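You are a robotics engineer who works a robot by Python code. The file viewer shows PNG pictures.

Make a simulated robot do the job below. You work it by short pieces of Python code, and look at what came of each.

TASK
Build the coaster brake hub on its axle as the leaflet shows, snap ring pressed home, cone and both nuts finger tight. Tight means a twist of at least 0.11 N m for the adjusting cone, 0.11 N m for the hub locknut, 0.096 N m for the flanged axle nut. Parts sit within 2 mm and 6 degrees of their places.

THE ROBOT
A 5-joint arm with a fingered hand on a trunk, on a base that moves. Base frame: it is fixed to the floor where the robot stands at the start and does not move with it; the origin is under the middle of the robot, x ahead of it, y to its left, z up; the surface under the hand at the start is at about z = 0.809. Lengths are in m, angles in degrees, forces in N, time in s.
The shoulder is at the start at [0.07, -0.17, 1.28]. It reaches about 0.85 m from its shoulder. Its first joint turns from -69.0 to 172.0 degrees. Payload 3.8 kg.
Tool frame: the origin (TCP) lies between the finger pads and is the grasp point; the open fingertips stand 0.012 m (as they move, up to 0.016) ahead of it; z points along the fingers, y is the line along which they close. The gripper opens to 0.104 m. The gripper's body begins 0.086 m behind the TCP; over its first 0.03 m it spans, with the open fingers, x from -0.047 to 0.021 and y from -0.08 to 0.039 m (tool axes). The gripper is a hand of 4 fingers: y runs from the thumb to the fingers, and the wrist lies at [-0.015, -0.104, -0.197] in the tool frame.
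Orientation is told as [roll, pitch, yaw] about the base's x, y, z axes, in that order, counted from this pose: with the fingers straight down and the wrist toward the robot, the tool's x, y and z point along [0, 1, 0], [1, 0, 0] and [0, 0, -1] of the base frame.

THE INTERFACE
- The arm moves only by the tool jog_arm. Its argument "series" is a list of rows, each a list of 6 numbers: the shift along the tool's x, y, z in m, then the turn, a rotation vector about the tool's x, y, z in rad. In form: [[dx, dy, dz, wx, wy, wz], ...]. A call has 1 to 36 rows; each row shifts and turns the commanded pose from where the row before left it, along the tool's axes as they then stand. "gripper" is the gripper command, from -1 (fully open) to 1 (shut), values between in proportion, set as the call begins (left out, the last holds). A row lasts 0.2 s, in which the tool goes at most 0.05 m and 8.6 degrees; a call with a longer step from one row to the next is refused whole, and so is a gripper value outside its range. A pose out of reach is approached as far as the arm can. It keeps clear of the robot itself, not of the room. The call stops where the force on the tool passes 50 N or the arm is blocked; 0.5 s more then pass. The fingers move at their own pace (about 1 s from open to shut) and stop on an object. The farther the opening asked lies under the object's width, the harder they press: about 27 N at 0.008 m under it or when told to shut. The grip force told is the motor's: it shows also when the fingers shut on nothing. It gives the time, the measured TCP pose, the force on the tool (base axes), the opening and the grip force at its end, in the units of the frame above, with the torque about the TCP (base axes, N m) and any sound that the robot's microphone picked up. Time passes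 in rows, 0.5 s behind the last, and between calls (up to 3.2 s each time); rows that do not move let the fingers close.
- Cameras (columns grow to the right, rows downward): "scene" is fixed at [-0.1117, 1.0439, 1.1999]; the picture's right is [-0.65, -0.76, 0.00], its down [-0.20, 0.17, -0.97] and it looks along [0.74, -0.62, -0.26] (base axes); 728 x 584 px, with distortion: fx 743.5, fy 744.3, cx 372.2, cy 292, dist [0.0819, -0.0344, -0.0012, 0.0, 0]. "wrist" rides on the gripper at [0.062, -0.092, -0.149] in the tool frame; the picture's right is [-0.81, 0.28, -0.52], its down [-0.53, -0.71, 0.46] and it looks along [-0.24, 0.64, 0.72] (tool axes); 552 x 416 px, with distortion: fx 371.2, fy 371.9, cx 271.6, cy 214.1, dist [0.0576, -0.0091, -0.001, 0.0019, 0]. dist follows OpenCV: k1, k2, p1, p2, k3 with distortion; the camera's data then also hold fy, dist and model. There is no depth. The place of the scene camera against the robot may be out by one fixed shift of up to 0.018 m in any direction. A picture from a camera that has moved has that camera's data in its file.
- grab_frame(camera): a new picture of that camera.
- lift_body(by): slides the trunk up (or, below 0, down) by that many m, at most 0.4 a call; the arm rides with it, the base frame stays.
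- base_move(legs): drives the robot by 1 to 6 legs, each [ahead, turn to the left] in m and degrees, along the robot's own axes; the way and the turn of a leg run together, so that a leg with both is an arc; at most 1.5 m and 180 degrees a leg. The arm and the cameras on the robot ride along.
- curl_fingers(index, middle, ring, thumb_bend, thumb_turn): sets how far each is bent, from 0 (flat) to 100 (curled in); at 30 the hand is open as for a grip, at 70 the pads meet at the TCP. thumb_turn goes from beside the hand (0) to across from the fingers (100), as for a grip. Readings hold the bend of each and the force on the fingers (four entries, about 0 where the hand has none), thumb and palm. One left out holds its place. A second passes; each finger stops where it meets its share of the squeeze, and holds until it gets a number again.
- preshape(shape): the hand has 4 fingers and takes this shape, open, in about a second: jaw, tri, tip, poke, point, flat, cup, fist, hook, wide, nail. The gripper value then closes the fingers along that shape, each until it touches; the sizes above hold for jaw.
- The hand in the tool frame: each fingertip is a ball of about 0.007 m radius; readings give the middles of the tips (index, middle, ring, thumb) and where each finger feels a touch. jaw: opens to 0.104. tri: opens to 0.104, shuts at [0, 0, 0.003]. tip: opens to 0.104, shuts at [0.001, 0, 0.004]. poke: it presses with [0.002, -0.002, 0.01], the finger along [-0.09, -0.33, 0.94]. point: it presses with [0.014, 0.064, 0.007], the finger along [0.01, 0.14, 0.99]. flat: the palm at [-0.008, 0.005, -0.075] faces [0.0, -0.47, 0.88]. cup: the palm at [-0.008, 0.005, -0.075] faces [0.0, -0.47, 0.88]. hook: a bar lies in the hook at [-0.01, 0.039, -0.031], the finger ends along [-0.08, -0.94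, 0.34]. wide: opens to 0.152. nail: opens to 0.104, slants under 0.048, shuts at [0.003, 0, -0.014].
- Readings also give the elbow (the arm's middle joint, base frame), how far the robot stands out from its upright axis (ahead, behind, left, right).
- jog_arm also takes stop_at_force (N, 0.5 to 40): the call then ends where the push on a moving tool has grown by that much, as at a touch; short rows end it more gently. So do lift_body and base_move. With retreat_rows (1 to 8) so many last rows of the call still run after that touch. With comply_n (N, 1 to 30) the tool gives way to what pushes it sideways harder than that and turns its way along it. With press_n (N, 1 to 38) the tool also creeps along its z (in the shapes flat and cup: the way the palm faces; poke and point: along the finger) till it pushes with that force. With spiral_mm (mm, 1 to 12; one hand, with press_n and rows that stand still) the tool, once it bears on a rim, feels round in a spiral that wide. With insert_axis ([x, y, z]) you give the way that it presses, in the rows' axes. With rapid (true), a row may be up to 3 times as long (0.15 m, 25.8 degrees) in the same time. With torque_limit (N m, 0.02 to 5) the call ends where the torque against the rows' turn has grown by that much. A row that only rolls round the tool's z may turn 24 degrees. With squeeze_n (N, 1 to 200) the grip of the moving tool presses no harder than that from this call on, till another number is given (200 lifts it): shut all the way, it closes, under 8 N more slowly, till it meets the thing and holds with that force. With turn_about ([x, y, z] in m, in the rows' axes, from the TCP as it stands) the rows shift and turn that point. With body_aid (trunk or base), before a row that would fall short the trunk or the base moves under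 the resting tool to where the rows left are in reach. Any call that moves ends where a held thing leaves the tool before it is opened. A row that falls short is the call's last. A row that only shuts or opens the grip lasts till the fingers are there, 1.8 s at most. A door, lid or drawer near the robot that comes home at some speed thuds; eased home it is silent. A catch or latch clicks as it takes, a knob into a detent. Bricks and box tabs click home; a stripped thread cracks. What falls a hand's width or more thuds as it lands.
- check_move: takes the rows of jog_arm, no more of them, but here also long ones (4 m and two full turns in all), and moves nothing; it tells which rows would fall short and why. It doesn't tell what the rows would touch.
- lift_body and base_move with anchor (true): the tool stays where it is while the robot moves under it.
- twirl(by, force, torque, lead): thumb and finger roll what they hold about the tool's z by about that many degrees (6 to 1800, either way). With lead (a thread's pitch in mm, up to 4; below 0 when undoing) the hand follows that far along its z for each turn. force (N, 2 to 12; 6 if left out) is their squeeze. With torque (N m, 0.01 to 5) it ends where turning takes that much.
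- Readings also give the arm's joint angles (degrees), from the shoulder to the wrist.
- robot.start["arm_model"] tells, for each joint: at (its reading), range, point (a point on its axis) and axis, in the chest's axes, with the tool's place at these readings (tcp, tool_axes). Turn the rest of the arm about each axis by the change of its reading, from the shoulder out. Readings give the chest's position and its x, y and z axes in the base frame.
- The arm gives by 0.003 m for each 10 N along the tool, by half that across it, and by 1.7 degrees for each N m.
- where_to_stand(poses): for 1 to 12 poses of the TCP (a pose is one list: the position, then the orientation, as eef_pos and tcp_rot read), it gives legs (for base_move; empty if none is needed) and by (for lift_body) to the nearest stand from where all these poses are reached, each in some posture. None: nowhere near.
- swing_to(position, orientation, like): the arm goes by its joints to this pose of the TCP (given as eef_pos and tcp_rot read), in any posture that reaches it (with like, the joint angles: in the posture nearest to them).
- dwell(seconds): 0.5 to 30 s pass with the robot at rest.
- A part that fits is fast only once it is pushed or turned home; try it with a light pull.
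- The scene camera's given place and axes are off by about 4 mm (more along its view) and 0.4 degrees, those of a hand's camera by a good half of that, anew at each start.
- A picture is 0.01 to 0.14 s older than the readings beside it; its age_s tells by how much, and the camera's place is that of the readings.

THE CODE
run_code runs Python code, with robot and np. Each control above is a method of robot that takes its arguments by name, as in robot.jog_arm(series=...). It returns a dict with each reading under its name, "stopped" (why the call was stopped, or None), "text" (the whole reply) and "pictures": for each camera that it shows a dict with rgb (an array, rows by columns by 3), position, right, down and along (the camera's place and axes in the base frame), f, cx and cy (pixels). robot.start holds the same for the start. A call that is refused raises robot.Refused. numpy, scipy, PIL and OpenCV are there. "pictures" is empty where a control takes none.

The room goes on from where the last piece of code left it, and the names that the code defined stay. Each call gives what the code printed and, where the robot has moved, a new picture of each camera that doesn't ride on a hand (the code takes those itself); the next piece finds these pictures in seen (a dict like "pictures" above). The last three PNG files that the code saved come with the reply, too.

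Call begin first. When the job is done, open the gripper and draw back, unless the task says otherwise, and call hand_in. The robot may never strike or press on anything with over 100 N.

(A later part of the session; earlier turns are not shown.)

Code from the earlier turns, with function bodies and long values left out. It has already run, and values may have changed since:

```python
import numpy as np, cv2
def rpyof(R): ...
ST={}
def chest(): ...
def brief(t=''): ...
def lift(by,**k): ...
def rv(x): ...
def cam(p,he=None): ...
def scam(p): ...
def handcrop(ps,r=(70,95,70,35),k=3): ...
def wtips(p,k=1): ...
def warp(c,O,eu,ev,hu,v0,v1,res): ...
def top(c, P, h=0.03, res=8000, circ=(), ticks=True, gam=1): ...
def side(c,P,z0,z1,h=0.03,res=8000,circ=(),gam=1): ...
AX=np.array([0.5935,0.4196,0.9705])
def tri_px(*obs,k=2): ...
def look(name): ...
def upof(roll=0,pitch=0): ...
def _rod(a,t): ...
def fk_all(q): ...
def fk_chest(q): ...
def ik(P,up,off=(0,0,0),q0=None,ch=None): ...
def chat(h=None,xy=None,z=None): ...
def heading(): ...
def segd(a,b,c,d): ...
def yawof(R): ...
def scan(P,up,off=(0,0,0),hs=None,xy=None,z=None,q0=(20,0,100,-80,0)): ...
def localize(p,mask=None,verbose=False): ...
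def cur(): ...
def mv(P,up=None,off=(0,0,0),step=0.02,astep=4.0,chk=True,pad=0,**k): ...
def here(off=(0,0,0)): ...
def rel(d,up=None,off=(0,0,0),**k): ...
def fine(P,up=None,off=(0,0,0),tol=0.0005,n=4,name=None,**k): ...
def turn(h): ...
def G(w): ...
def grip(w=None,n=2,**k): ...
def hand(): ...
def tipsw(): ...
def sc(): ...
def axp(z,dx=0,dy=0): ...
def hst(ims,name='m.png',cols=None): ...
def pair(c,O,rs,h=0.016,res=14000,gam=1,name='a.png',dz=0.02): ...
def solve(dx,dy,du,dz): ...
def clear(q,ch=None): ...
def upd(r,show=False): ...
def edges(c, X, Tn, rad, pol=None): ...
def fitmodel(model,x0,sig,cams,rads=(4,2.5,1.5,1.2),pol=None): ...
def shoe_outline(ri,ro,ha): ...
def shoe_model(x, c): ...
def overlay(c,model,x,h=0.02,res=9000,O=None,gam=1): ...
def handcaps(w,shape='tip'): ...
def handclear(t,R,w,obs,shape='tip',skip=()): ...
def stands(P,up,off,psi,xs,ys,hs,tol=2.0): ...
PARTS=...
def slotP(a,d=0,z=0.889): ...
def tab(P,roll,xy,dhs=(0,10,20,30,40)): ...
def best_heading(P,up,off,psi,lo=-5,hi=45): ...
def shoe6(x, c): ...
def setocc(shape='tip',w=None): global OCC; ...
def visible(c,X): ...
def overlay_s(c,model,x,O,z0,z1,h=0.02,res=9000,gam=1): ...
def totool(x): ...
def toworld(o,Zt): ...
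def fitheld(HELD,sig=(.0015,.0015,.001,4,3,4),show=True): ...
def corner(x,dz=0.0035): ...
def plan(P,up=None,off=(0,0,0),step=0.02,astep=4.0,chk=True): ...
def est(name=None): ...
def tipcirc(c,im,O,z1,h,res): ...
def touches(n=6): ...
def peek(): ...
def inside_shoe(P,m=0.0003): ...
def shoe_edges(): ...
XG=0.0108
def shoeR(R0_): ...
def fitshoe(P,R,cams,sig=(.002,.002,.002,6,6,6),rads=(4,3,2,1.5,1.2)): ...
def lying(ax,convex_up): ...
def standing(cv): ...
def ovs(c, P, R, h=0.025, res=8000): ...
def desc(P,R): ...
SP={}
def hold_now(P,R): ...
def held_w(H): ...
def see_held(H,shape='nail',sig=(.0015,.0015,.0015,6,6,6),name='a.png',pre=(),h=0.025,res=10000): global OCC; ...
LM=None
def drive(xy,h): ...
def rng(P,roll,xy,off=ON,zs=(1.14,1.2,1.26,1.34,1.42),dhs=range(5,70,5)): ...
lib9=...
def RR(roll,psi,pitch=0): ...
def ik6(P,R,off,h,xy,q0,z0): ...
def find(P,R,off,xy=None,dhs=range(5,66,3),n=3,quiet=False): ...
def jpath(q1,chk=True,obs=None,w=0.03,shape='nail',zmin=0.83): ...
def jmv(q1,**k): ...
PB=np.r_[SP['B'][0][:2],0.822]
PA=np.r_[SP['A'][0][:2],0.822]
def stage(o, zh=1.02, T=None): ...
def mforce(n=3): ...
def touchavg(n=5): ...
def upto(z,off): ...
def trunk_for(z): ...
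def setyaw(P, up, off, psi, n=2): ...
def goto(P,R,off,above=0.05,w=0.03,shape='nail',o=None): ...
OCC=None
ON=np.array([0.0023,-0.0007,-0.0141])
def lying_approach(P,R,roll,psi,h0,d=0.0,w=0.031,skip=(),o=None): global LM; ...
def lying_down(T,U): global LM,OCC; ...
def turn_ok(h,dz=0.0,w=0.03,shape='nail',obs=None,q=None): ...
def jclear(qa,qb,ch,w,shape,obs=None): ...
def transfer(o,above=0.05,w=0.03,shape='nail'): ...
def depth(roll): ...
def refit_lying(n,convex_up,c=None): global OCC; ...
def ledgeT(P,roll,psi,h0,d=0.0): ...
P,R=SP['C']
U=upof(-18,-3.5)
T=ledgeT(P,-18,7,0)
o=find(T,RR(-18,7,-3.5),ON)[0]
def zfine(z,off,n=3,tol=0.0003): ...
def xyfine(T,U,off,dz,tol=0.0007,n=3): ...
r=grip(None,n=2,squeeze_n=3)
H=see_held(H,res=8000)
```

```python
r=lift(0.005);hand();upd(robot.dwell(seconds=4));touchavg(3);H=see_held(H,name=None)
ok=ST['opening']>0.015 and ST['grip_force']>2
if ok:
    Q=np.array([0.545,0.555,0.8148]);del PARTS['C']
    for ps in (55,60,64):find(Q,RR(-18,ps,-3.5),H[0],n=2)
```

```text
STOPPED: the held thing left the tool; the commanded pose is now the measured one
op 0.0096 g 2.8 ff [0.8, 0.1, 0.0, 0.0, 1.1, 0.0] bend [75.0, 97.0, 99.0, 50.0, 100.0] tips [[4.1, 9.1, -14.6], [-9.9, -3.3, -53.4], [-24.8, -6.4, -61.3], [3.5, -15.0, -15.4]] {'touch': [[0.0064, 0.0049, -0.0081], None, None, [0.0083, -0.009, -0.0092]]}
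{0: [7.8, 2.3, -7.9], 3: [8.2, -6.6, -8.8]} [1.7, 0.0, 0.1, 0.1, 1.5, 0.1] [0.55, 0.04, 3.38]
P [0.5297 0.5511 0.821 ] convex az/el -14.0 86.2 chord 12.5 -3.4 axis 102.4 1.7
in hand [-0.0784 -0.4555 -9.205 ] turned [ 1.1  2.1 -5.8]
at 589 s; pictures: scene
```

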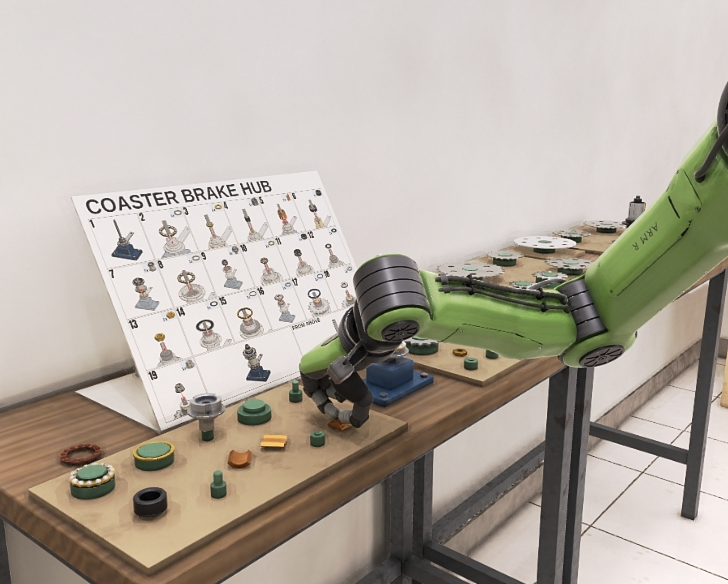

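```python
grip(0.032,squeeze_n=8);lift(0.008);ims=refit_lying('C',True);hst(ims,'a.png');lift(0.05)
exec(lib9.replace('lo=np.r_[LO+3,112]','lo=np.r_[LO+3,100]'))
P,R=SP['C'];PC=np.r_[P[:2],0.819];ch_=(np.degrees(np.arctan2(R[1,1],R[0,1]))+90)%180-90;print(ch_)
for ro,ps in ((30,ch_-5),(30,30),(30,36),(-30,ch_-6),(-30,20),(-35,25),(-35,30),(-40,35),(-40,45)):print(ro,ps);find(PC,RR(ro,ps,-2 if ro<0 else 0),ON,n=1,dhs=range(20,70,3))
print('right base')
for nm,P_0,ro,ps in (('C',PC,30,50),('C',PC,30,60),('A',PA,33,50),('B',PB,-40,131)):print(nm,ro,ps);find(P_0,RR(ro,ps,-2 if ro<0 else 0),ON,(0.12,0.10),n=1)
```

```text
P [0.5282 0.553  0.8149] convex az/el 50.8 89.8 chord 9.1 -0.2 axis 99.1 -0.2
9.059935790128065
30 4.0599357901280655
    (0.37, 67, 1.263, array([-34.5,  58.9, 107.9, -42.4, 121.6]), 0.26, (0.031, 'wrist-table'))
30 30
    (1.96, 85, 1.442, array([-27.2,  40.6,  48.8,  17.2,  97.1]), 1.72, (0.026, 'wrist-cone'))
30 36
    (2.34, 85, 1.409, array([-33.8,  45.8,  56.9,  17.6,  99.4]), 2.16, (0.02, 'wrist-cone'))
-30 3.0599357901280655
    (6.83, 85, 1.343, array([-16.8,  42.7,  86.8, -92.5,  76.6]), 6.78, (0.041, 'cam-table'))
-30 20
    (4.05, 70, 1.159, array([  -4.9,   48.1,  118.8, -110. ,   46.3]), -2.73, (0.047, 'wrist-table'))
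-35 25
    (5.04, 73, 1.17, array([ -11.2,   51.8,  118.9, -107.4,   47.4]), -4.0, (0.042, 'wrist-table'))
-35 30
    (3.66, 70, 1.141, array([  -7.2,   51.2,  123. , -107.8,   39.2]), -2.52, (0.042, 'wrist-table'))
-40 35
    (3.28, 70, 1.107, array([  -5.8,   54. ,  127.1, -111.2,   32.8]), -1.74, (0.038, 'wrist-table'))
-40 45
    (2.52, 64, 1.064, array([   3.9,   48.1,  131.6, -109.2,   14.2]), -1.09, (0.038, 'wrist-table'))
right base
C 30 50
    none
C 30 60
    none
A 33 50
    (2.81, 121, 1.344, array([-28.8,  55.4,  58.8,  -0.1, 123.5]), 2.76, (0.03, 'wrist-table'))
B -40 131
    (1.51, 114, 1.395, array([-19.6,  45.3,  58.9,   5.3,   3.3]), 1.36, (0.022, 'cam-table'))
at 592 s; pictures: scene, a.png
```

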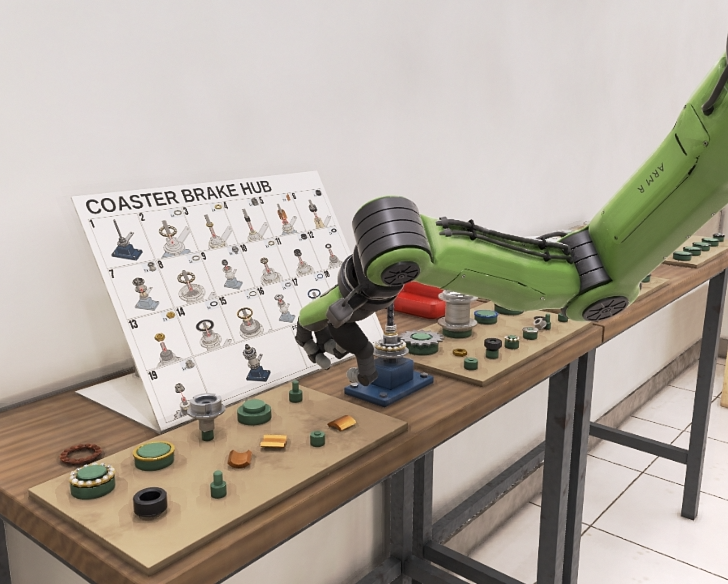

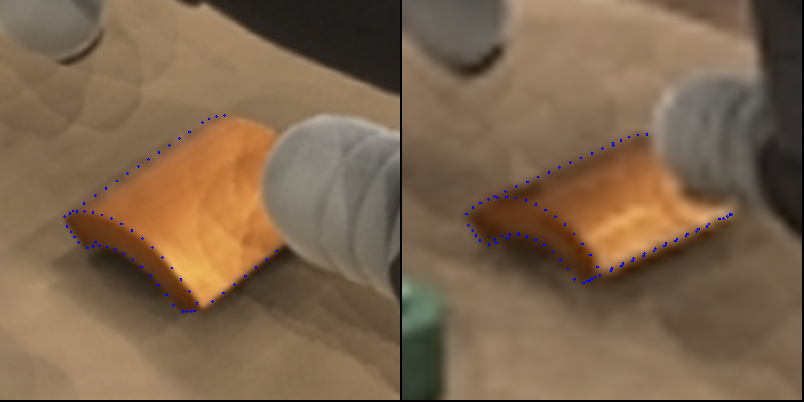

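```python
def touch_mat(off,zexp,step=0.0006,f=0.5,n=10):
    lift(zexp+0.0018-here(off)[2],stop_at_force=2.5)
    for i in range(n):
        ff=ST['finger forces']
        if ff[0]+ff[4]>f:break
        lift(-step)
    c=est();print('touch at',round(here(off)[2],4),ST['finger forces'],ST.get('touch'));return c
def ledge_approach(n,roll,psi,pitch=0,d=0.0,w=0.031,o=None,dhs=range(5,70,3)):
    global LM,OCC
    P,R=SP[n];T=ledgeT(P,roll,psi,0,d);Rg=RR(roll,psi,pitch);U=upof(roll,pitch)
    hc=handclear(T-Rg@ON,Rg,w,PARTS,'nail',skip=(n,));print('clear',hc);assert hc[0][0]>1
    o=o or find(T,Rg,ON,n=1,dhs=dhs)[0]
    grip(w,squeeze_n=20);goto(T,Rg,ON,0.045,w,o=o);LM=(shoeR(R),np.r_[P,0,0,0],'nail');c=est()
    lift(T[2]+0.016-here(ON)[2],stop_at_force=3);c=xyfine(T,U,ON,0);return T,U
def ledge_close(n,sq=3):
    global LM,OCC
    c=est();H=hold_now(*SP[n]);LM=None;OCC=None
    r=grip(None,n=2,squeeze_n=sq);hand();touchavg(3)
    if not r['stopped']: lift(0.005);upd(robot.dwell(seconds=2));hand()
    return see_held(H,res=8000)
T,U=ledge_approach('C',30,5.0);touch_mat(ON,T[2]);lift(0.0009);H=ledge_close('C')
```

```text
clear [(27.1, 'palm', 'block'), (27.9, 'palm', 'plate'), (28.6, 'ring2', 'plate')]
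    (0.4, 64, 1.4, array([-15.6,  32.3,  77. , -22.5,  89.3]), -0.24, (0.029, 'wrist-table'))
transfer 1 via 1.465 t 603.1 p [0.5278, 0.5525, 0.8496] rpy [29.8, 0.0, 4.9] F [0.9, -0.7, 0.2] T [-0.01, 0.01, 0.02] op 0.0315 g 0.0 q [-15.6, 32.3, 76.8, -22.5, 89.2] base [-0.042, 0.3747, 63.9] cz 1.4467
xy err [ 0.1 -0.1] rpy [30.1  0.   5. ] n 11
touch at 0.817 [0.5, 0.0, 0.0, 0.0, 1.2, 0.0] [[-0.002, 0.0183, -0.0071], None, None, [-0.0024, -0.0259, -0.0074]]
op 0.0183 g 2.8 ff [1.1, 0.1, 0.0, 0.1, 0.9, 0.1] bend [73.0, 93.0, 95.0, 50.0, 100.0] tips [[2.4, 14.9, -13.3], [-9.0, -3.7, -46.4], [-25.1, -6.9, -55.0], [2.0, -19.5, -14.6]] {'touch': [[0.0011, 0.0102, -0.009], None, None, [0.0033, -0.0144, -0.0081]]}
{0: [2.9, 11.2, -7.9], 3: [2.9, -13.2, -6.8]} [5.2, 0.0, 0.0, 0.0, 5.1, 0.0] [-0.64, -0.01, 1.14]
op 0.0162 g 3.5 ff [4.7, 0.1, 0.1, 0.0, 4.6, 0.1] bend [73.0, 97.0, 99.0, 50.0, 100.0] tips [[2.4, 14.9, -13.3], [-8.2, -4.4, -52.8], [-25.0, -6.6, -60.9], [3.2, -18.2, -14.4]] {'touch': [[0.0028, 0.0113, -0.0076], None, None, [0.0028, -0.013, -0.0064]]}
P [0.5273 0.5532 0.8194] convex az/el -89.6 88.1 chord 5.7 0.2 axis 95.7 1.8
in hand [  4.2615  -1.4391 -10.1752] turned [-1.9  2.   2.9]
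at 615 s; pictures: scene, a.png
```

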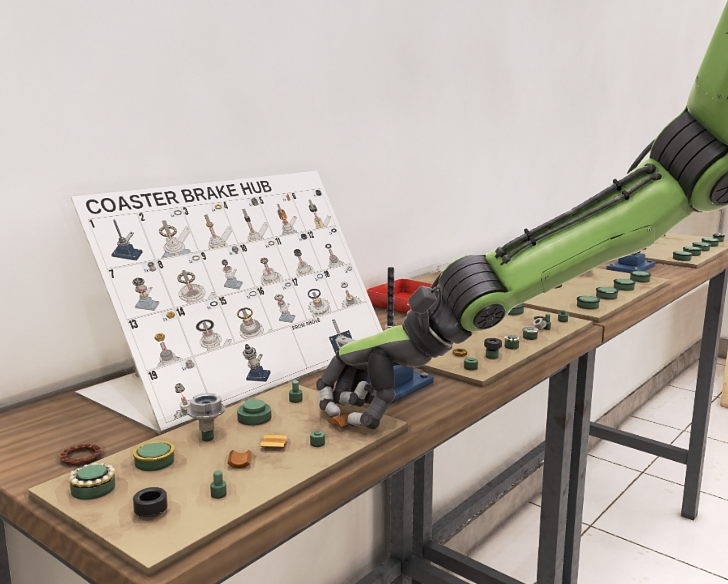

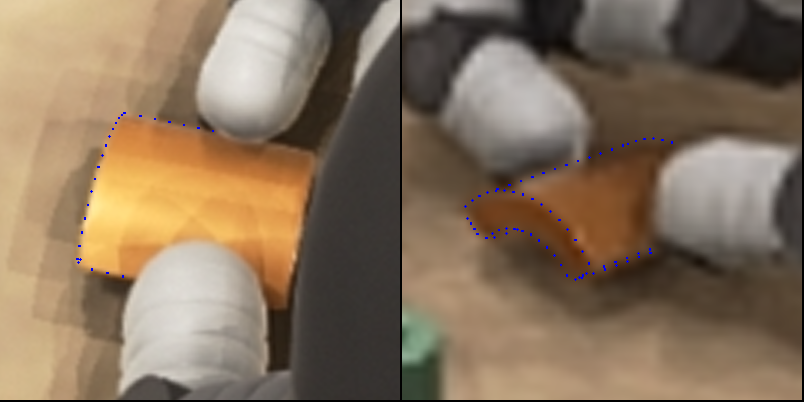

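```python
PARTS.pop('C',None)
for Q in ([0.535,0.556,0.8148],[0.55,0.57,0.8148]):
    Q=np.array(Q)
    for ps in (38,43,48):
        print(Q,ps);find(Q,RR(30,ps),H[0],n=1,dhs=range(50,76,2));Rg=RR(30,ps);print('  ',handclear(Q-Rg@H[0],Rg,0.031,PARTS,'nail')[0]);Rg=RR(-38,ps-3);print('  ',handclear(Q+[0,0,0.004]-Rg@ON,Rg,0.031,PARTS,'nail')[0])
```

```text
[0.535  0.556  0.8148] 38
    (2.45, 89, 1.415, array([-32.2,  44.8,  46.1,  26.1,  99.5]), 2.26, (0.011, 'wrist-cone'))
   (18.2, 'palm', 'pegs')
   (22.0, 'index2', 'peg2')
[0.535  0.556  0.8148] 43
    none
   (14.4, 'palm', 'pegs')
   (23.2, 'index2', 'B')
[0.535  0.556  0.8148] 48
    none
   (11.9, 'palm', 'pegs')
   (20.2, 'index2', 'B')
[0.55   0.57   0.8148] 38
    none
   (7.2, 'palm', 'pegs')
   (4.6, 'index2', 'peg2')
[0.55   0.57   0.8148] 43
    none
   (5.8, 'index1', 'peg2')
   (8.1, 'index2', 'peg2')
[0.55   0.57   0.8148] 48
    none
   (4.9, 'index1', 'peg2')
   (11.2, 'index1', 'peg2')
at 615 s; pictures: none, as the robot has not moved
```

```python
bestq=None
for Q in ([0.51,0.552,0.8148],[0.50,0.558,0.8148]):
    Q=np.array(Q)
    for ps in (38,43,47):
        print(Q,ps);o=find(Q,RR(30,ps),H[0],n=1,dhs=range(50,76,2));Rg=RR(30,ps);a=handclear(Q-Rg@H[0],Rg,0.031,PARTS,'nail')[0];Rg=RR(-38,ps-3);print('  ',a,handclear(Q+[0,0,0.004]-Rg@ON,Rg,0.031,PARTS,'nail')[0])
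        find(Q+[0,0,0.004],RR(-38,ps-3,-2),ON,n=1,dhs=range(30,70,3))
```

```text
[0.51   0.552  0.8148] 38
    (2.25, 88, 1.432, array([-31.5,  41.9,  48.2,  24. ,  95.8]), 2.03, (0.026, 'wrist-cone'))
   (21.7, 'index0', 'pegw') (11.0, 'index2', 'pegw')
    (4.33, 72, 1.14, array([ -13.3,   54.6,  127.4, -107.7,   41.1]), -3.2, (0.041, 'wrist-table'))
[0.51   0.552  0.8148] 43
    (2.46, 90, 1.421, array([-34.3,  43.6,  47.4,  28.5,  96. ]), 2.25, (0.021, 'wrist-cone'))
   (19.2, 'index0', 'pegw') (8.0, 'index1', 'pegw')
    (3.34, 69, 1.118, array([  -9.1,   53. ,  130.3, -106.8,   32.6]), -2.25, (0.041, 'wrist-table'))
[0.51   0.552  0.8148] 47
    (2.59, 92, 1.414, array([-35.9,  44.5,  45.2,  33. ,  95.7]), 2.4, (0.015, 'fore-axle'))
   (17.1, 'index0', 'pegw') (5.0, 'index1', 'pegw')
    (2.74, 66, 1.096, array([  -3.7,   49.9,  132.5, -106.9,   23.2]), -1.61, (0.042, 'wrist-table'))
[0.5    0.558  0.8148] 38
    (2.14, 87, 1.431, array([-32.2,  41.8,  52.9,  20.4,  95.2]), 1.92, (0.029, 'wrist-table'))
   (11.3, 'index0', 'pegw') (1.3, 'index1', 'pegw')
    (6.55, 88, 1.265, array([-40.6,  59.2, 113.4, -90.9,  74. ]), 6.44, (0.043, 'wrist-table'))
[0.5    0.558  0.8148] 43
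    (2.38, 89, 1.42, array([-35. ,  43.7,  52.2,  24.8,  95.5]), 2.18, (0.029, 'wrist-table'))
   (8.4, 'index0', 'pegw') (-2.1, 'index1', 'pegw')
    (3.55, 70, 1.111, array([  -8.6,   52.9,  132.2, -109.7,   32.8]), -2.16, (0.044, 'wrist-table'))
[0.5    0.558  0.8148] 47
    (2.53, 91, 1.414, array([-36.6,  44.6,  49.9,  29.4,  95.2]), 2.34, (0.024, 'fore-axle'))
   (5.9, 'index1', 'pegw') (-4.6, 'index1', 'pegw')
    (2.99, 67, 1.087, array([  -2.8,   49.8,  134.4, -110.1,   23.1]), -1.51, (0.044, 'wrist-table'))
at 615 s; pictures: none, as the robot has not moved
```

```python
def stepturn(h,P,U,off,step=8):
    # turn the base in small steps; the arm brings the tool back over P each time
    n=int(np.ceil(abs(h-heading())/step));h0=heading()
    for i in range(1,n+1):
        hh=h0+(h-h0)*i/n
        assert turn_ok(hh,0,0.02),'turn blocked'
        turn(hh);mv(P,U,off)
    brief('stepturn')
Q=np.array([0.515,0.55,0.8148]);U=upof(30);o=find(Q,RR(30,43),H[0],n=1,dhs=range(60,76,2))[0]
lift(o[2]+0.055-chest()[0][2]);mv(Q+[0,0,0.055],U,H[0]);stepturn(o[1],Q+[0,0,0.055],U,H[0]);hand()
lift(-0.045);c=xyfine(Q,U,H[0],0,tol=0.002,n=1);H=see_held(H,name=None)
c=zfine(Q[2]+0.001,H[0],n=2,tol=0.0006);hand();SP['C']=held_w(H);grip(0.031,squeeze_n=8);lift(0.02);ims=refit_lying('C',True);hst(ims,'a.png');lift(0.03)
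```

```text
(2.5, 89, 1.412, array([-35.4,  45.2,  49.9,  27.4,  97. ]), 2.32, (0.017, 'wrist-cone'))
stepturn t 626.8 p [0.5153, 0.5542, 0.8588] rpy [30.0, 0.1, 42.8] F [-0.4, -0.9, -1.0] T [0.0, -0.02, -0.01] op 0.0159 g 3.4 q [-35.2, 45.0, 49.7, 27.2, 97.0] base [-0.0395, 0.3768, 89.2] cz 1.4683
op 0.0159 g 3.4 ff [5.8, 0.0, 0.0, 0.0, 4.6, 0.1] bend [73.0, 97.0, 99.0, 50.0, 100.0] tips [[2.4, 14.9, -13.3], [-8.2, -4.4, -52.8], [-25.0, -6.6, -60.9], [1.6, -17.3, -14.7]] {'touch': [[0.001, 0.0104, -0.008], None, None, [0.0046, -0.0126, -0.0091]]}
xy err [-1.2 -1.2] rpy [29.9  0.1 42.8] n 4
P [0.5164 0.5504 0.8267] convex az/el -46.9 74.1 chord 43.5 0.1 axis 133.6 15.9
in hand [  4.5936  -1.757  -12.0557] turned [ 0.1 14.3 -0. ]
STOPPED: the force on the tool changed by as much as was asked; the commanded pose is now the measured one
op 0.0169 g 3.4 ff [9.0, 0.0, 0.1, 0.0, 6.5, 0.1] bend [73.0, 97.0, 99.0, 50.0, 100.0] tips [[3.1, 15.0, -13.3], [-8.2, -4.4, -52.8], [-25.0, -6.6, -60.9], [3.2, -17.7, -15.0]] {'touch': [[0.0037, 0.0096, -0.0087], None, None, [0.004, -0.0122, -0.0083]]}
P [0.5156 0.5524 0.8148] convex az/el 148.5 89.8 chord 41.0 0.0 axis 131.0 -0.1
at 633 s; pictures: scene, a.png
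```

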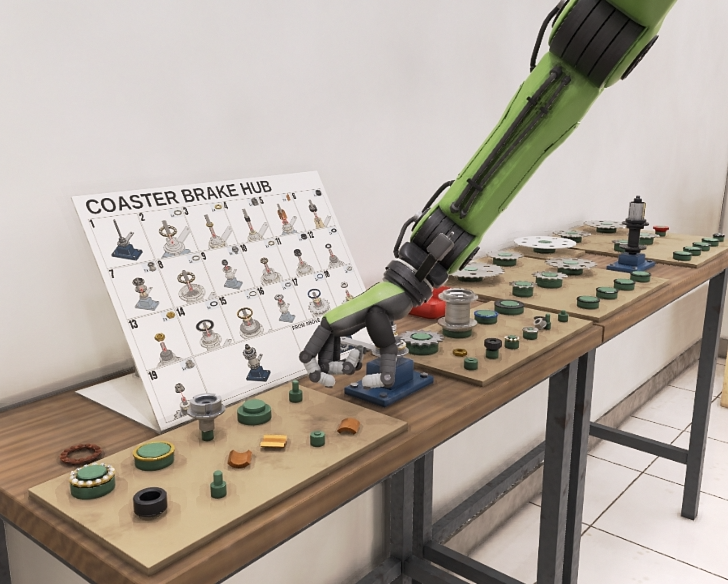

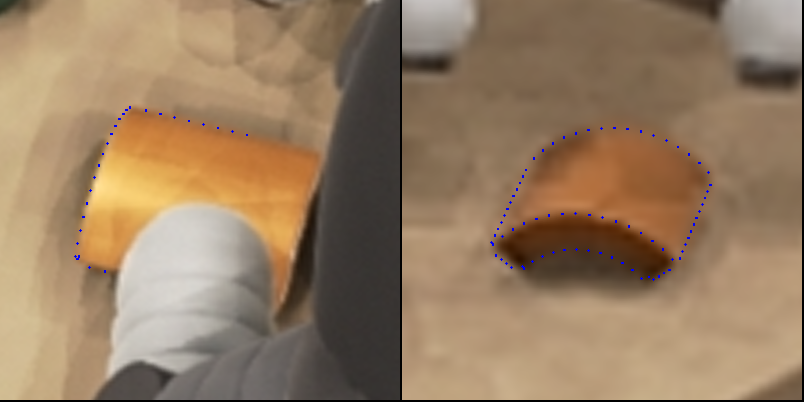

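```python
P,R=SP['B'];print(desc(P,R))
for ro,ps in ((-40,135),(-40,132)):
    T=ledgeT(P,ro,ps,0,0.0065);T[2]=0.821;Rg=RR(ro,ps,-2);o=find(T,Rg,ON,n=2,dhs=range(55,76,2));print(handclear(T-Rg@ON,Rg,0.031,PARTS,'nail',skip='B'))
T=ledgeT(P,-40,134,0,0.0065);T[2]=0.821;Rg=RR(-40,134,-2);U=upof(-40,-2);o=find(T,Rg,ON,n=1,dhs=range(55,76,2))[0]
goto(T,Rg,ON,0.045,o=o);c=est();print(here(ON),T,c['n']);s_=sc()
hst([c['rgb'],ovs(c,P,R),ovs(s_,P,R)],'a.png')
```

```text
P [0.5363 0.6423 0.8143] convex az/el -49.6 -88.0 chord -42.9 2.0 axis -132.9 0.2
    (2.7, 99, 1.406, array([-33.5,  46.3,  42. ,  44.1,  -4.4]), 2.53, (0.021, 'cam-table'))
    (2.71, 97, 1.396, array([-35.1,  48.1,  47.7,  40.7,  -3.8]), 2.56, (0.021, 'cam-table'))
[(14.9, 'thumb2', 'pegw'), (16.2, 'index0', 'A'), (16.5, 'index1', 'A')]
    (2.64, 97, 1.409, array([-32.8,  46.2,  45.7,  39.3,  -4. ]), 2.46, (0.021, 'cam-table'))
    (2.67, 99, 1.418, array([-31. ,  44.5,  39.6,  42.9,  -4.7]), 2.47, (0.021, 'cam-table'))
[(13.2, 'thumb2', 'pegw'), (14.4, 'index0', 'A'), (14.5, 'index1', 'A')]
    (2.69, 97, 1.4, array([-34.4,  47.5,  47.1,  40.2,  -3.8]), 2.53, (0.021, 'cam-table'))
transfer 1 via 1.483 t 644.0 p [0.536, 0.6423, 0.8561] rpy [-40.0, -2.0, 133.9] F [-0.2, -0.7, 0.4] T [-0.01, 0.04, -0.04] op 0.0309 g 0.1 q [-34.4, 47.7, 47.1, 40.1, -3.5] base [-0.0437, 0.3753, 97.0] cz 1.4442
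[0.529  0.635  0.8657] [0.5285 0.6348 0.821 ] 0
at 644 s; pictures: scene, a.png
```

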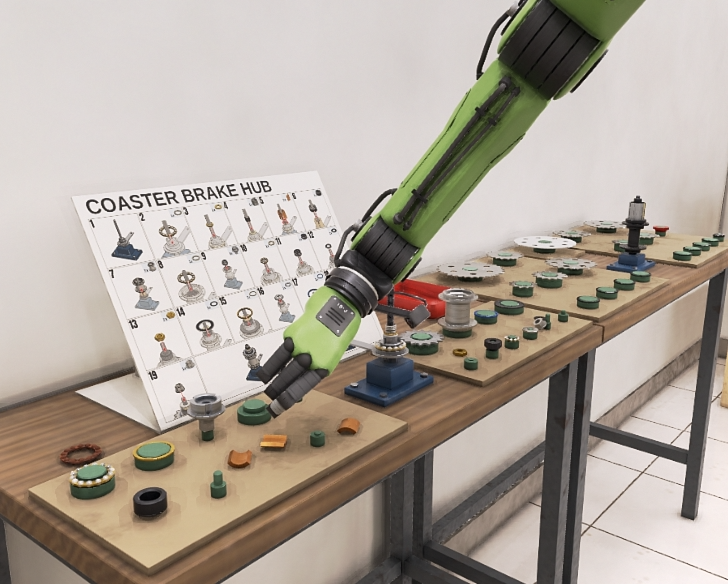

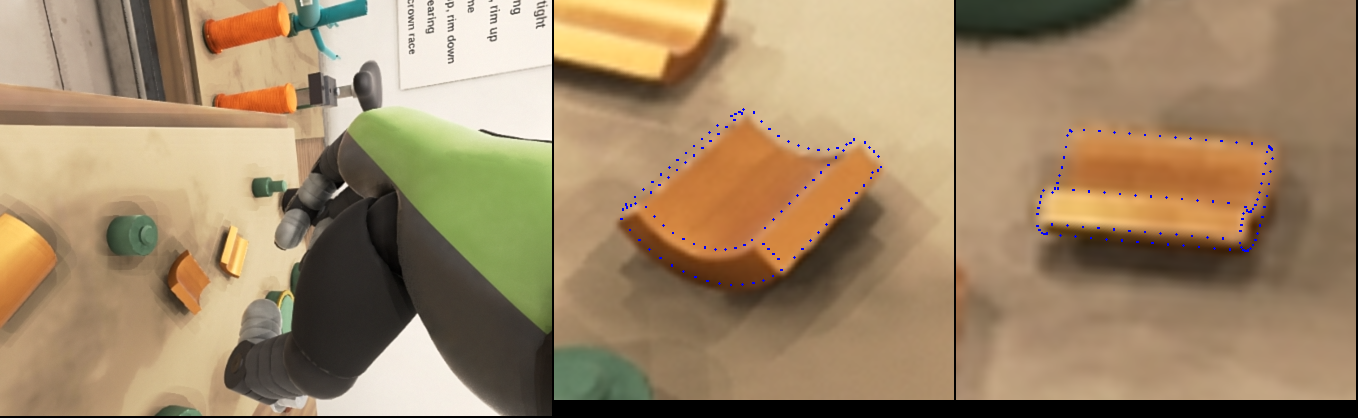

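```python
import inspect, time
import types
import dis
P,R=SP['B'];LM=(shoeR(R),np.r_[P,0,0,0],'nail')
c=est();print(here(ON),T)
lift(T[2]+0.016-here(ON)[2],stop_at_force=3);c=xyfine(T,U,ON,0)
print(here(ON));hand()
s_=sc();setocc('nail');hst([ovs(c,P,R,0.035,7000),ovs(s_,P,R,0.035,7000)],'a.png');OCC=None
```

```text
[0.5293 0.6354 0.8666] [0.5285 0.6348 0.821 ]
xy err [-0.5  0.6] rpy [-40.   -2.  134.2] n 0
[0.529  0.6341 0.8367]
op 0.0309 g 0.1 ff [0.0, 0.1, 0.0, 0.0, 0.0, 0.0] bend [70.0, 93.0, 95.0, 50.0, 100.0] tips [[1.4, 22.0, -12.9], [-8.3, -4.2, -47.5], [-25.4, -7.6, -55.5], [1.5, -24.3, -14.8]] {}
at 647 s; pictures: scene, a.png
```

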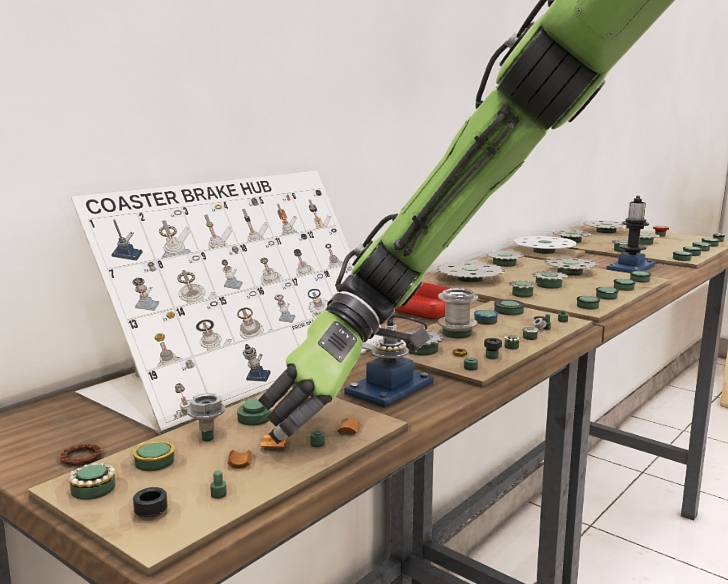

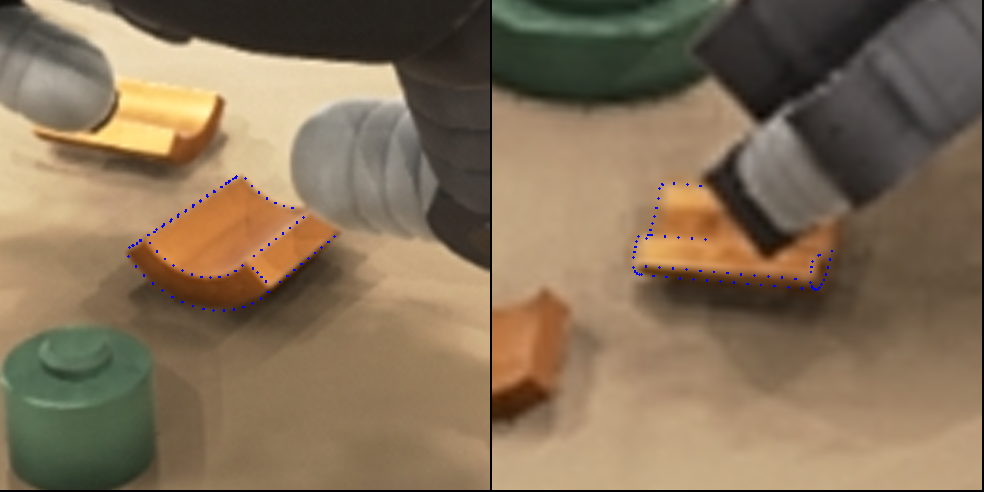

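```python
c=zfine(0.8225,ON);print(here(ON),ST['finger forces'])
c=xyfine(T,U,ON,0,tol=0.0005,n=2)
c=zfine(0.8211,ON);print(here(ON),ST['finger forces'],ST.get('touch'))
t,Rt=cur();H=hold_now(P,R);print('shoe in hand',H[0]*1e3);print(H[1].round(2))
tp=np.array(ST['fingertips']);print('tips in shoe frame',((t+tp[[0,3]]@Rt.T-P)@R*1e3).round(1))
s_=sc();setocc('nail');hst([ovs(c,P,R,0.03,8000),ovs(s_,P,R,0.03,8000)],'a.png');OCC=None
```

```text
[0.529  0.6336 0.8228] [0.0, 0.0, 0.0, 0.0, 0.0, 0.0]
xy err [ 0.5 -0.2] rpy [-40.   -2.  134.4] n 0
[0.5282 0.6359 0.8209] [0.0, 0.0, 0.0, 0.1, 0.0, 0.0] None
shoe in hand [-1.3714 -1.9411 -2.4884]
[[ 0.64 -0.08  0.76]
 [-0.07 -1.   -0.05]
 [ 0.76 -0.02 -0.65]]
tips in shoe frame [[ -7.8 -23.9   7.6]
 [ -6.   22.3  11.3]]
at 650 s; pictures: scene, a.png
```

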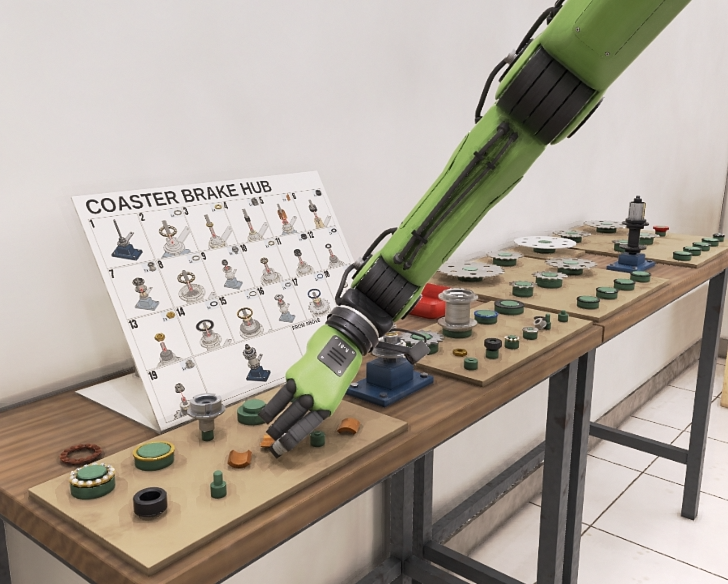

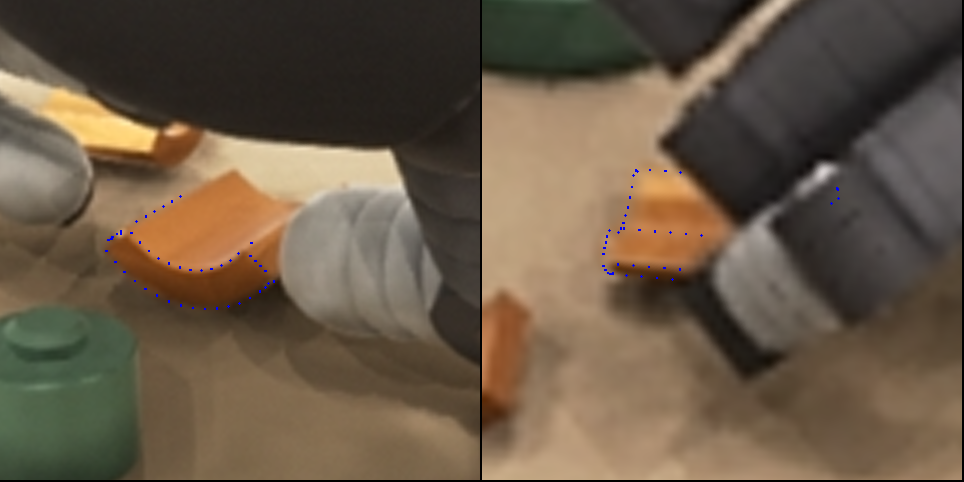

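```python
LM=None;OCC=None
r=grip(None,n=2,squeeze_n=3);hand();touchavg(3)
H=see_held(H,res=8000)
```

```text
op 0.0161 g 3.1 ff [5.1, 0.0, 0.0, 0.0, 6.3, 0.0] bend [73.0, 96.0, 98.0, 50.0, 100.0] tips [[3.5, 14.5, -13.4], [-8.5, -4.3, -51.7], [-24.9, -6.6, -60.5], [3.2, -18.0, -14.6]] {'touch': [[0.0032, 0.0108, -0.0067], None, None, [0.002, -0.0128, -0.0064]]}
{0: [3.2, 10.7, -6.4], 3: [2.1, -13.0, -7.0]} [5.0, 0.0, 0.0, 0.1, 6.1, 0.0] [0.84, -0.79, 3.68]
P [0.5364 0.6423 0.8139] convex az/el 34.4 -86.7 chord -46.0 0.6 axis -135.9 -3.3
in hand [-1.5946 -1.923  -2.4699] turned [ 0.8 -3.6  3.2]
at 652 s; pictures: scene, a.png
```

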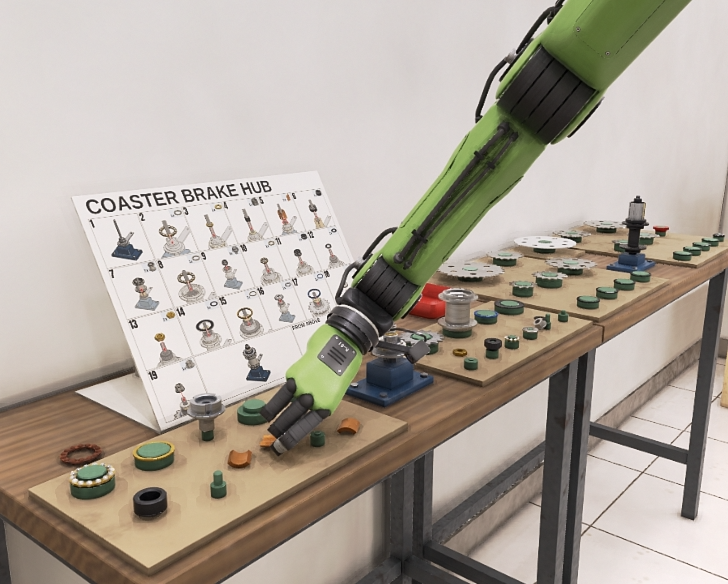

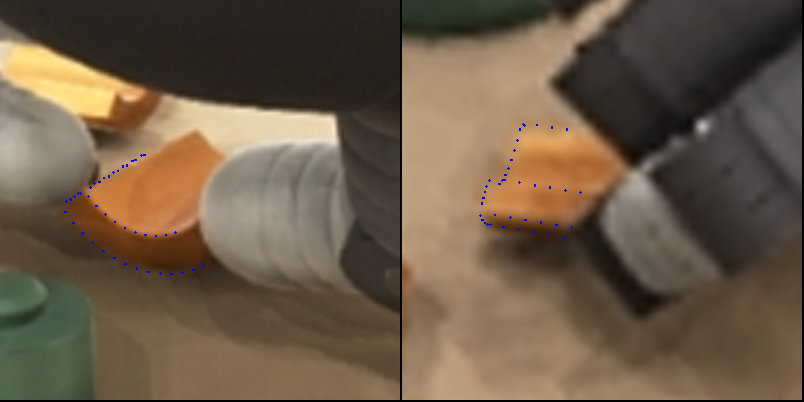

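```python
lift(0.008);upd(robot.dwell(seconds=1));hand();print(ST['mean force'])
H=see_held(H,res=8000,sig=(.002,.002,.002,10,10,10))
```

```text
op 0.016 g 3.6 ff [4.5, 0.1, 0.0, 0.0, 4.5, 0.1] bend [73.0, 97.0, 98.0, 50.0, 100.0] tips [[3.5, 14.5, -13.4], [-8.9, -5.1, -53.7], [-24.8, -5.7, -60.1], [3.3, -17.8, -14.0]] {'touch': [[0.003, 0.0102, -0.0056], None, None, [0.0036, -0.0128, -0.0071]]}
[0.22, 0.03, -0.21]
P [0.5364 0.6422 0.8215] convex az/el 49.1 -86.6 chord -47.5 -0.4 axis -137.5 -3.4
in hand [-1.4389 -1.8497 -2.1167] turned [ 0.3 -0.4  1.8]
at 654 s; pictures: scene, a.png
```

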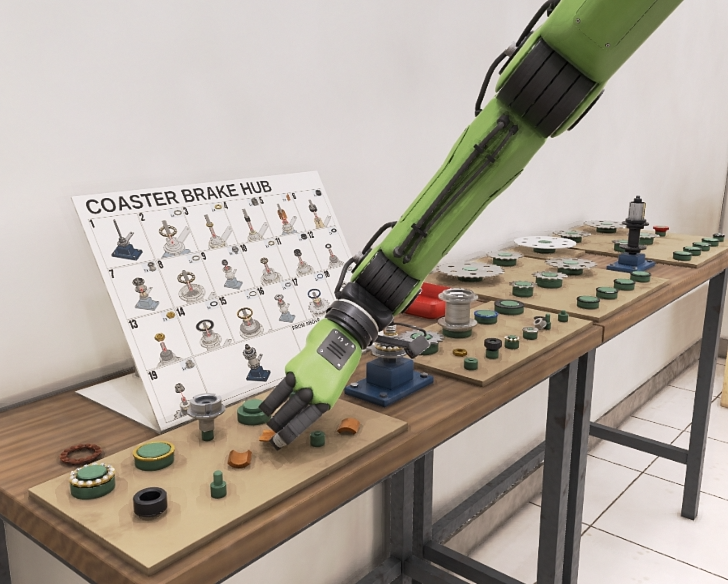

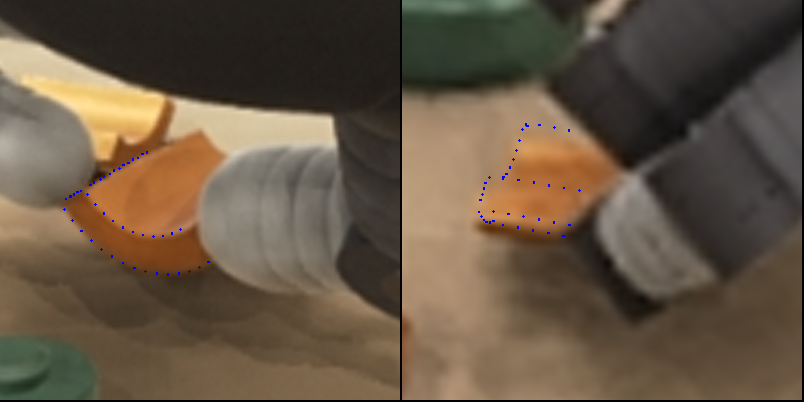

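```python
HB=H
def slot_pose(H,ang,d=0.0,z=0.8793,tilt=0.0):
    # tool pose that puts the held shoe upright at the slot; tilt>0: top leans outward
    Rs=standing(ang)@rv(np.radians([0,tilt,0]));P=np.r_[AX[:2],z]+(XG+d)*np.array([np.cos(np.radians(ang)),np.sin(np.radians(ang)),0])
    Rt=Rs@H[1].T;return P,Rt
Pd,Rd=slot_pose(HB,39.8);print(Pd,rpyof(Rd))
os_=find(Pd,Rd,HB[0],n=5)
print(handclear(Pd-Rd@HB[0],Rd,0.018,PARTS,'nail'))
brief()
for r_ in (-20,0,20,48):
    q,e,Rr=ik(np.r_[here(ON)[:2],0.89],upof(r_,0),ON,ch=chat(None,None,1.47));print(r_,q.round(),e,yawof(Rr),clear(q,chat(None,None,1.47)))
```

```text
[0.6018 0.4265 0.8793] [ 53.5331  -1.5818 -51.866 ]
    (1.84, 46, 1.044, array([   8. ,   52.7,  134.3, -105.4,  127.2]), -0.74, (0.064, 'wrist-table'))
    (2.22, 49, 1.088, array([ -5.5,  60.7, 132.9, -99.2, 142.3]), -1.37, (0.064, 'wrist-table'))
    (2.78, 52, 1.121, array([-17.3,  68.5, 131.2, -95. , 156.9]), -2.16, (0.064, 'wrist-table'))
[(2.5, 'thumb0', 'axle'), (5.9, 'index0', 'axle'), (6.3, 'middle0', 'axle')]
 t 654.3 p [0.5358, 0.6434, 0.8196] rpy [-39.9, -2.0, 134.2] F [-0.1, -0.2, 0.0] T [0.0, 0.02, 0.0] op 0.016 g 3.6 q [-34.5, 47.6, 47.3, 40.1, -3.8] base [-0.0437, 0.3752, 97.0] cz 1.4072
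-20 [-41.  53.  64.  11.  35.] 4.4999999132339755e-08 102.6778017566623 (0.108, 'fore-axle')
0 [-42.  53.  70. -10.  85.] 4.500000370404885e-08 55.53115959620226 (0.126, 'wrist-table')
20 [-38.  51.  56.  14.  98.] 4.499999875423016e-08 49.235901379565554 (0.082, 'fore-axle')
48 [-17.  41.  16.  52. 110.] 4.499999832585025e-08 35.954202437094494 (0.018, 'fore-axle')
at 654 s; pictures: none, as the robot has not moved
```

```python
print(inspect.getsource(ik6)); print([k for k in ST.keys()])
lift(0.06)
Ph=here(ON)
mv(Ph+[0.01,-0.01,0.0],upof(20,0),ON,astep=5);brief();hand()
H=see_held(HB,res=8000,sig=(.002,.002,.002,10,10,10))
```

```text
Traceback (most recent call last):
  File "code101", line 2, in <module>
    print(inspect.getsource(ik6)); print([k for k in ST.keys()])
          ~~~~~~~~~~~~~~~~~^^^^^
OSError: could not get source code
at 654 s; pictures: none, as the robot has not moved
```

```python
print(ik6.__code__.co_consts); print([k for k in ST.keys()]); print({k:robot.start[k] for k in robot.start if 'trunk' in k or 'lift' in k})
lift(0.06)
Ph=here(ON)
mv(Ph+[0.01,-0.01,0.0],upof(20,0),ON,astep=5);brief();hand()
H=see_held(HB,res=8000,sig=(.002,.002,.002,10,10,10))
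```

```text
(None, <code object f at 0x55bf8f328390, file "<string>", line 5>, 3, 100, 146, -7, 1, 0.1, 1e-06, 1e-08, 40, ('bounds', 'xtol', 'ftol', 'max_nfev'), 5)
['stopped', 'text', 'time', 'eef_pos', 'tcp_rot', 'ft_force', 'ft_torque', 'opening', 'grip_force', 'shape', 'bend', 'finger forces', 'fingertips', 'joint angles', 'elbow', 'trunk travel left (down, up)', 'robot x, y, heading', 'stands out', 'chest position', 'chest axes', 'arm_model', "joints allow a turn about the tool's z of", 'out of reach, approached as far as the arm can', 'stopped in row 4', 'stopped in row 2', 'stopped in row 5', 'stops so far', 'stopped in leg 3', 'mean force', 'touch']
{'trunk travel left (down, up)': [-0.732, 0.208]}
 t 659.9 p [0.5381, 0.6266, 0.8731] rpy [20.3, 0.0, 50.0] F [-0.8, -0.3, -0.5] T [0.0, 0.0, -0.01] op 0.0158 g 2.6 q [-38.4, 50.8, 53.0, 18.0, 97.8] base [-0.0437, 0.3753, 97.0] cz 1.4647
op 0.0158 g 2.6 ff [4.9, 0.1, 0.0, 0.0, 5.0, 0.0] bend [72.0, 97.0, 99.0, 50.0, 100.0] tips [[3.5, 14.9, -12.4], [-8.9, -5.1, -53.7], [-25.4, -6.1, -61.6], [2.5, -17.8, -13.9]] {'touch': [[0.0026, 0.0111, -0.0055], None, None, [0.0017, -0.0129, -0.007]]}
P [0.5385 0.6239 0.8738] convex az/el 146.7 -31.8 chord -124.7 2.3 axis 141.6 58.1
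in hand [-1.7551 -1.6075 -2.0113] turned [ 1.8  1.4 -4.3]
at 660 s; pictures: scene, a.png
```

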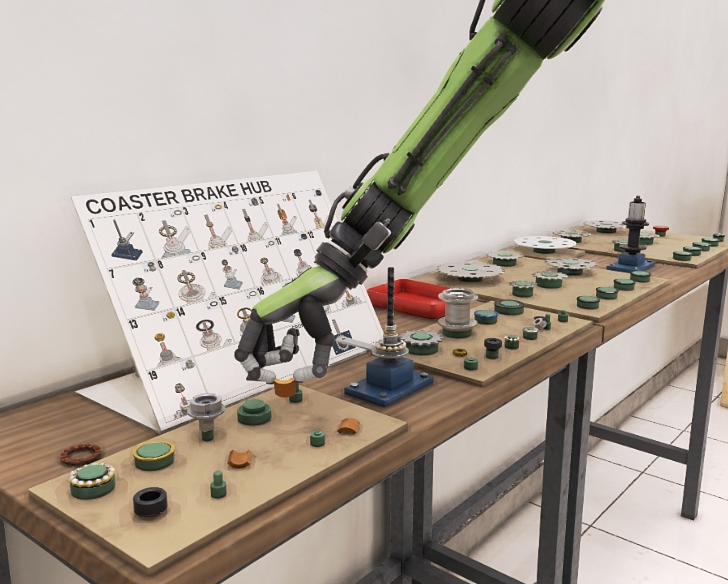

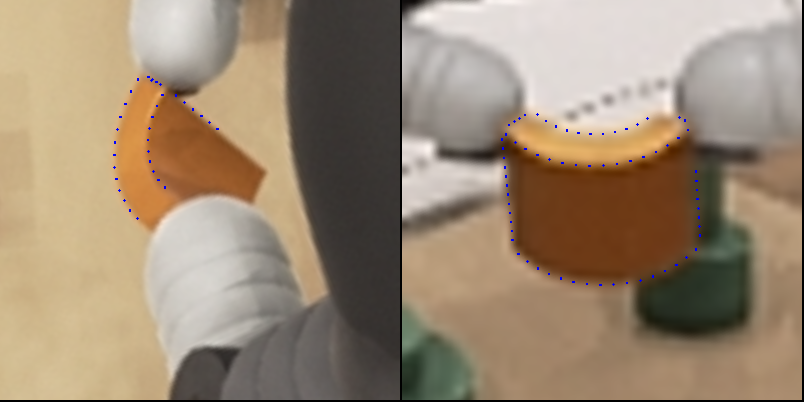

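```python
HB=H
Ph=np.array([0.54,0.60,0.915]);U20=upof(20,0)
mv(Ph,U20,ON)
for hh in (89,81,73,65,57,48):
    q,e,Rr=ik(Ph,U20,ON,ch=chat(hh));print(hh,q.round(),round(e,4),round(yawof(Rr)),clear(q,chat(hh)))
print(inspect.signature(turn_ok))
```

```text
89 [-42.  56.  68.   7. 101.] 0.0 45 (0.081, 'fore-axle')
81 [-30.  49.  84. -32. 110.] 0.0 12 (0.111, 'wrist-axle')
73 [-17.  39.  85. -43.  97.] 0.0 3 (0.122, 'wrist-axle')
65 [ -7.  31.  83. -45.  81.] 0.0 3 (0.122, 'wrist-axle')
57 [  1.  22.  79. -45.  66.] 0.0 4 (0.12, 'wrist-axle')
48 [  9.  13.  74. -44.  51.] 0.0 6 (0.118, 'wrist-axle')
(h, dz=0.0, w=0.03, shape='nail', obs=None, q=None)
at 661 s; pictures: scene
```

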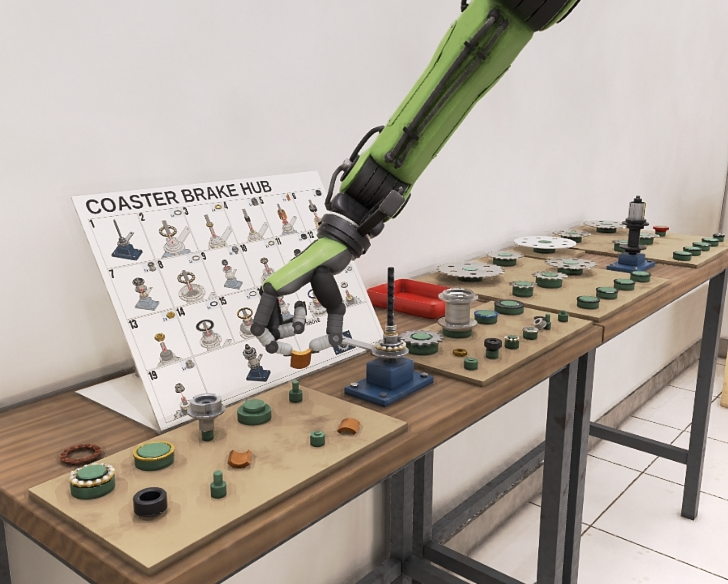

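```python
Ph=np.array([0.53,0.615,0.915])
mv(Ph,U20,ON)
stepturn(48,Ph,U20,ON,step=6);hand()
Pd,Rd=slot_pose(HB,39.8);print(Pd,rpyof(Rd))
os_=find(Pd,Rd,HB[0],n=5,dhs=range(36,52,1))
```

```text
STOPPED: stopped in leg 1: the held thing left the tool; the commanded pose is now the measured one
stepturn t 684.7 p [0.5303, 0.6179, 0.8996] rpy [20.0, 0.2, 8.3] F [0.3, 0.1, -0.7] T [-0.03, -0.03, 0.01] op 0.0001 g 3.2 q [9.2, 11.5, 73.8, -43.2, 48.7] base [-0.0426, 0.3803, 47.7] cz 1.4662
op 0.0001 g 3.2 ff [0.0, 0.0, 0.0, 0.1, 0.0, 0.1] bend [76.0, 97.0, 99.0, 50.0, 100.0] tips [[4.7, 4.3, -13.5], [-7.7, -4.2, -53.0], [-25.2, -5.8, -60.8], [2.2, -8.2, -15.1]] {}
[0.6018 0.4265 0.8793] [ 52.1386   0.789  -55.9143]
    (1.98, 49, 1.09, array([  -1. ,   56.4,  131.8, -104.1,  139.4]), -1.1, (0.065, 'wrist-axle'))
    (1.98, 50, 1.104, array([  -5.1,   58.5,  131.2, -102.1,  143.9]), -1.33, (0.065, 'wrist-axle'))
    (2.03, 48, 1.073, array([   3.5,   54.2,  132.5, -106.5,  134.6]), -0.89, (0.065, 'wrist-axle'))
    (2.12, 51, 1.117, array([  -8.9,   60.5,  130.5, -100.4,  148.2]), -1.57, (0.065, 'wrist-axle'))
    (2.15, 47, 1.054, array([   8.6,   51.9,  133. , -109.4,  129.4]), -0.68, (0.065, 'wrist-axle'))
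at 685 s; pictures: scene
```

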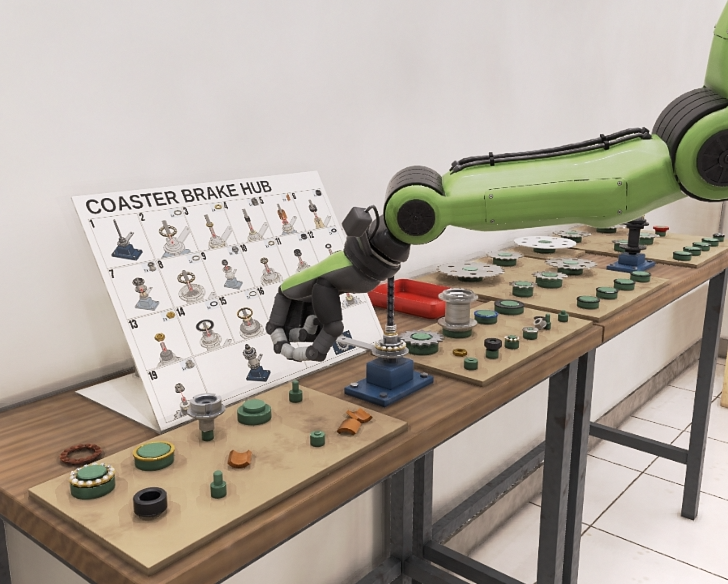

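```python
MISHAP=['B fell ~9 cm onto the mat during base turn (t~675)']
grip(0.031,squeeze_n=20)
LM=None
mv([0.515,0.56,0.90],upof(10,0),ON);c=est('b1');s_=sc();brief();print(c['n'])
O=np.array([0.535,0.54,0.815])
hst([top(c,O,0.06,6000),ovs(s_,O,None,0.06,6000)],'a.png')
```

```text
t 687.2 p [0.5149, 0.5605, 0.8856] rpy [10.1, -0.3, 15.4] F [0.1, 0.4, 0.0] T [0.02, 0.02, 0.01] op 0.0296 g 0.0 q [2.9, 14.4, 80.1, -47.0, 39.9] base [-0.0426, 0.3803, 47.7] cz 1.4649
24
at 687 s; pictures: scene, a.png
```

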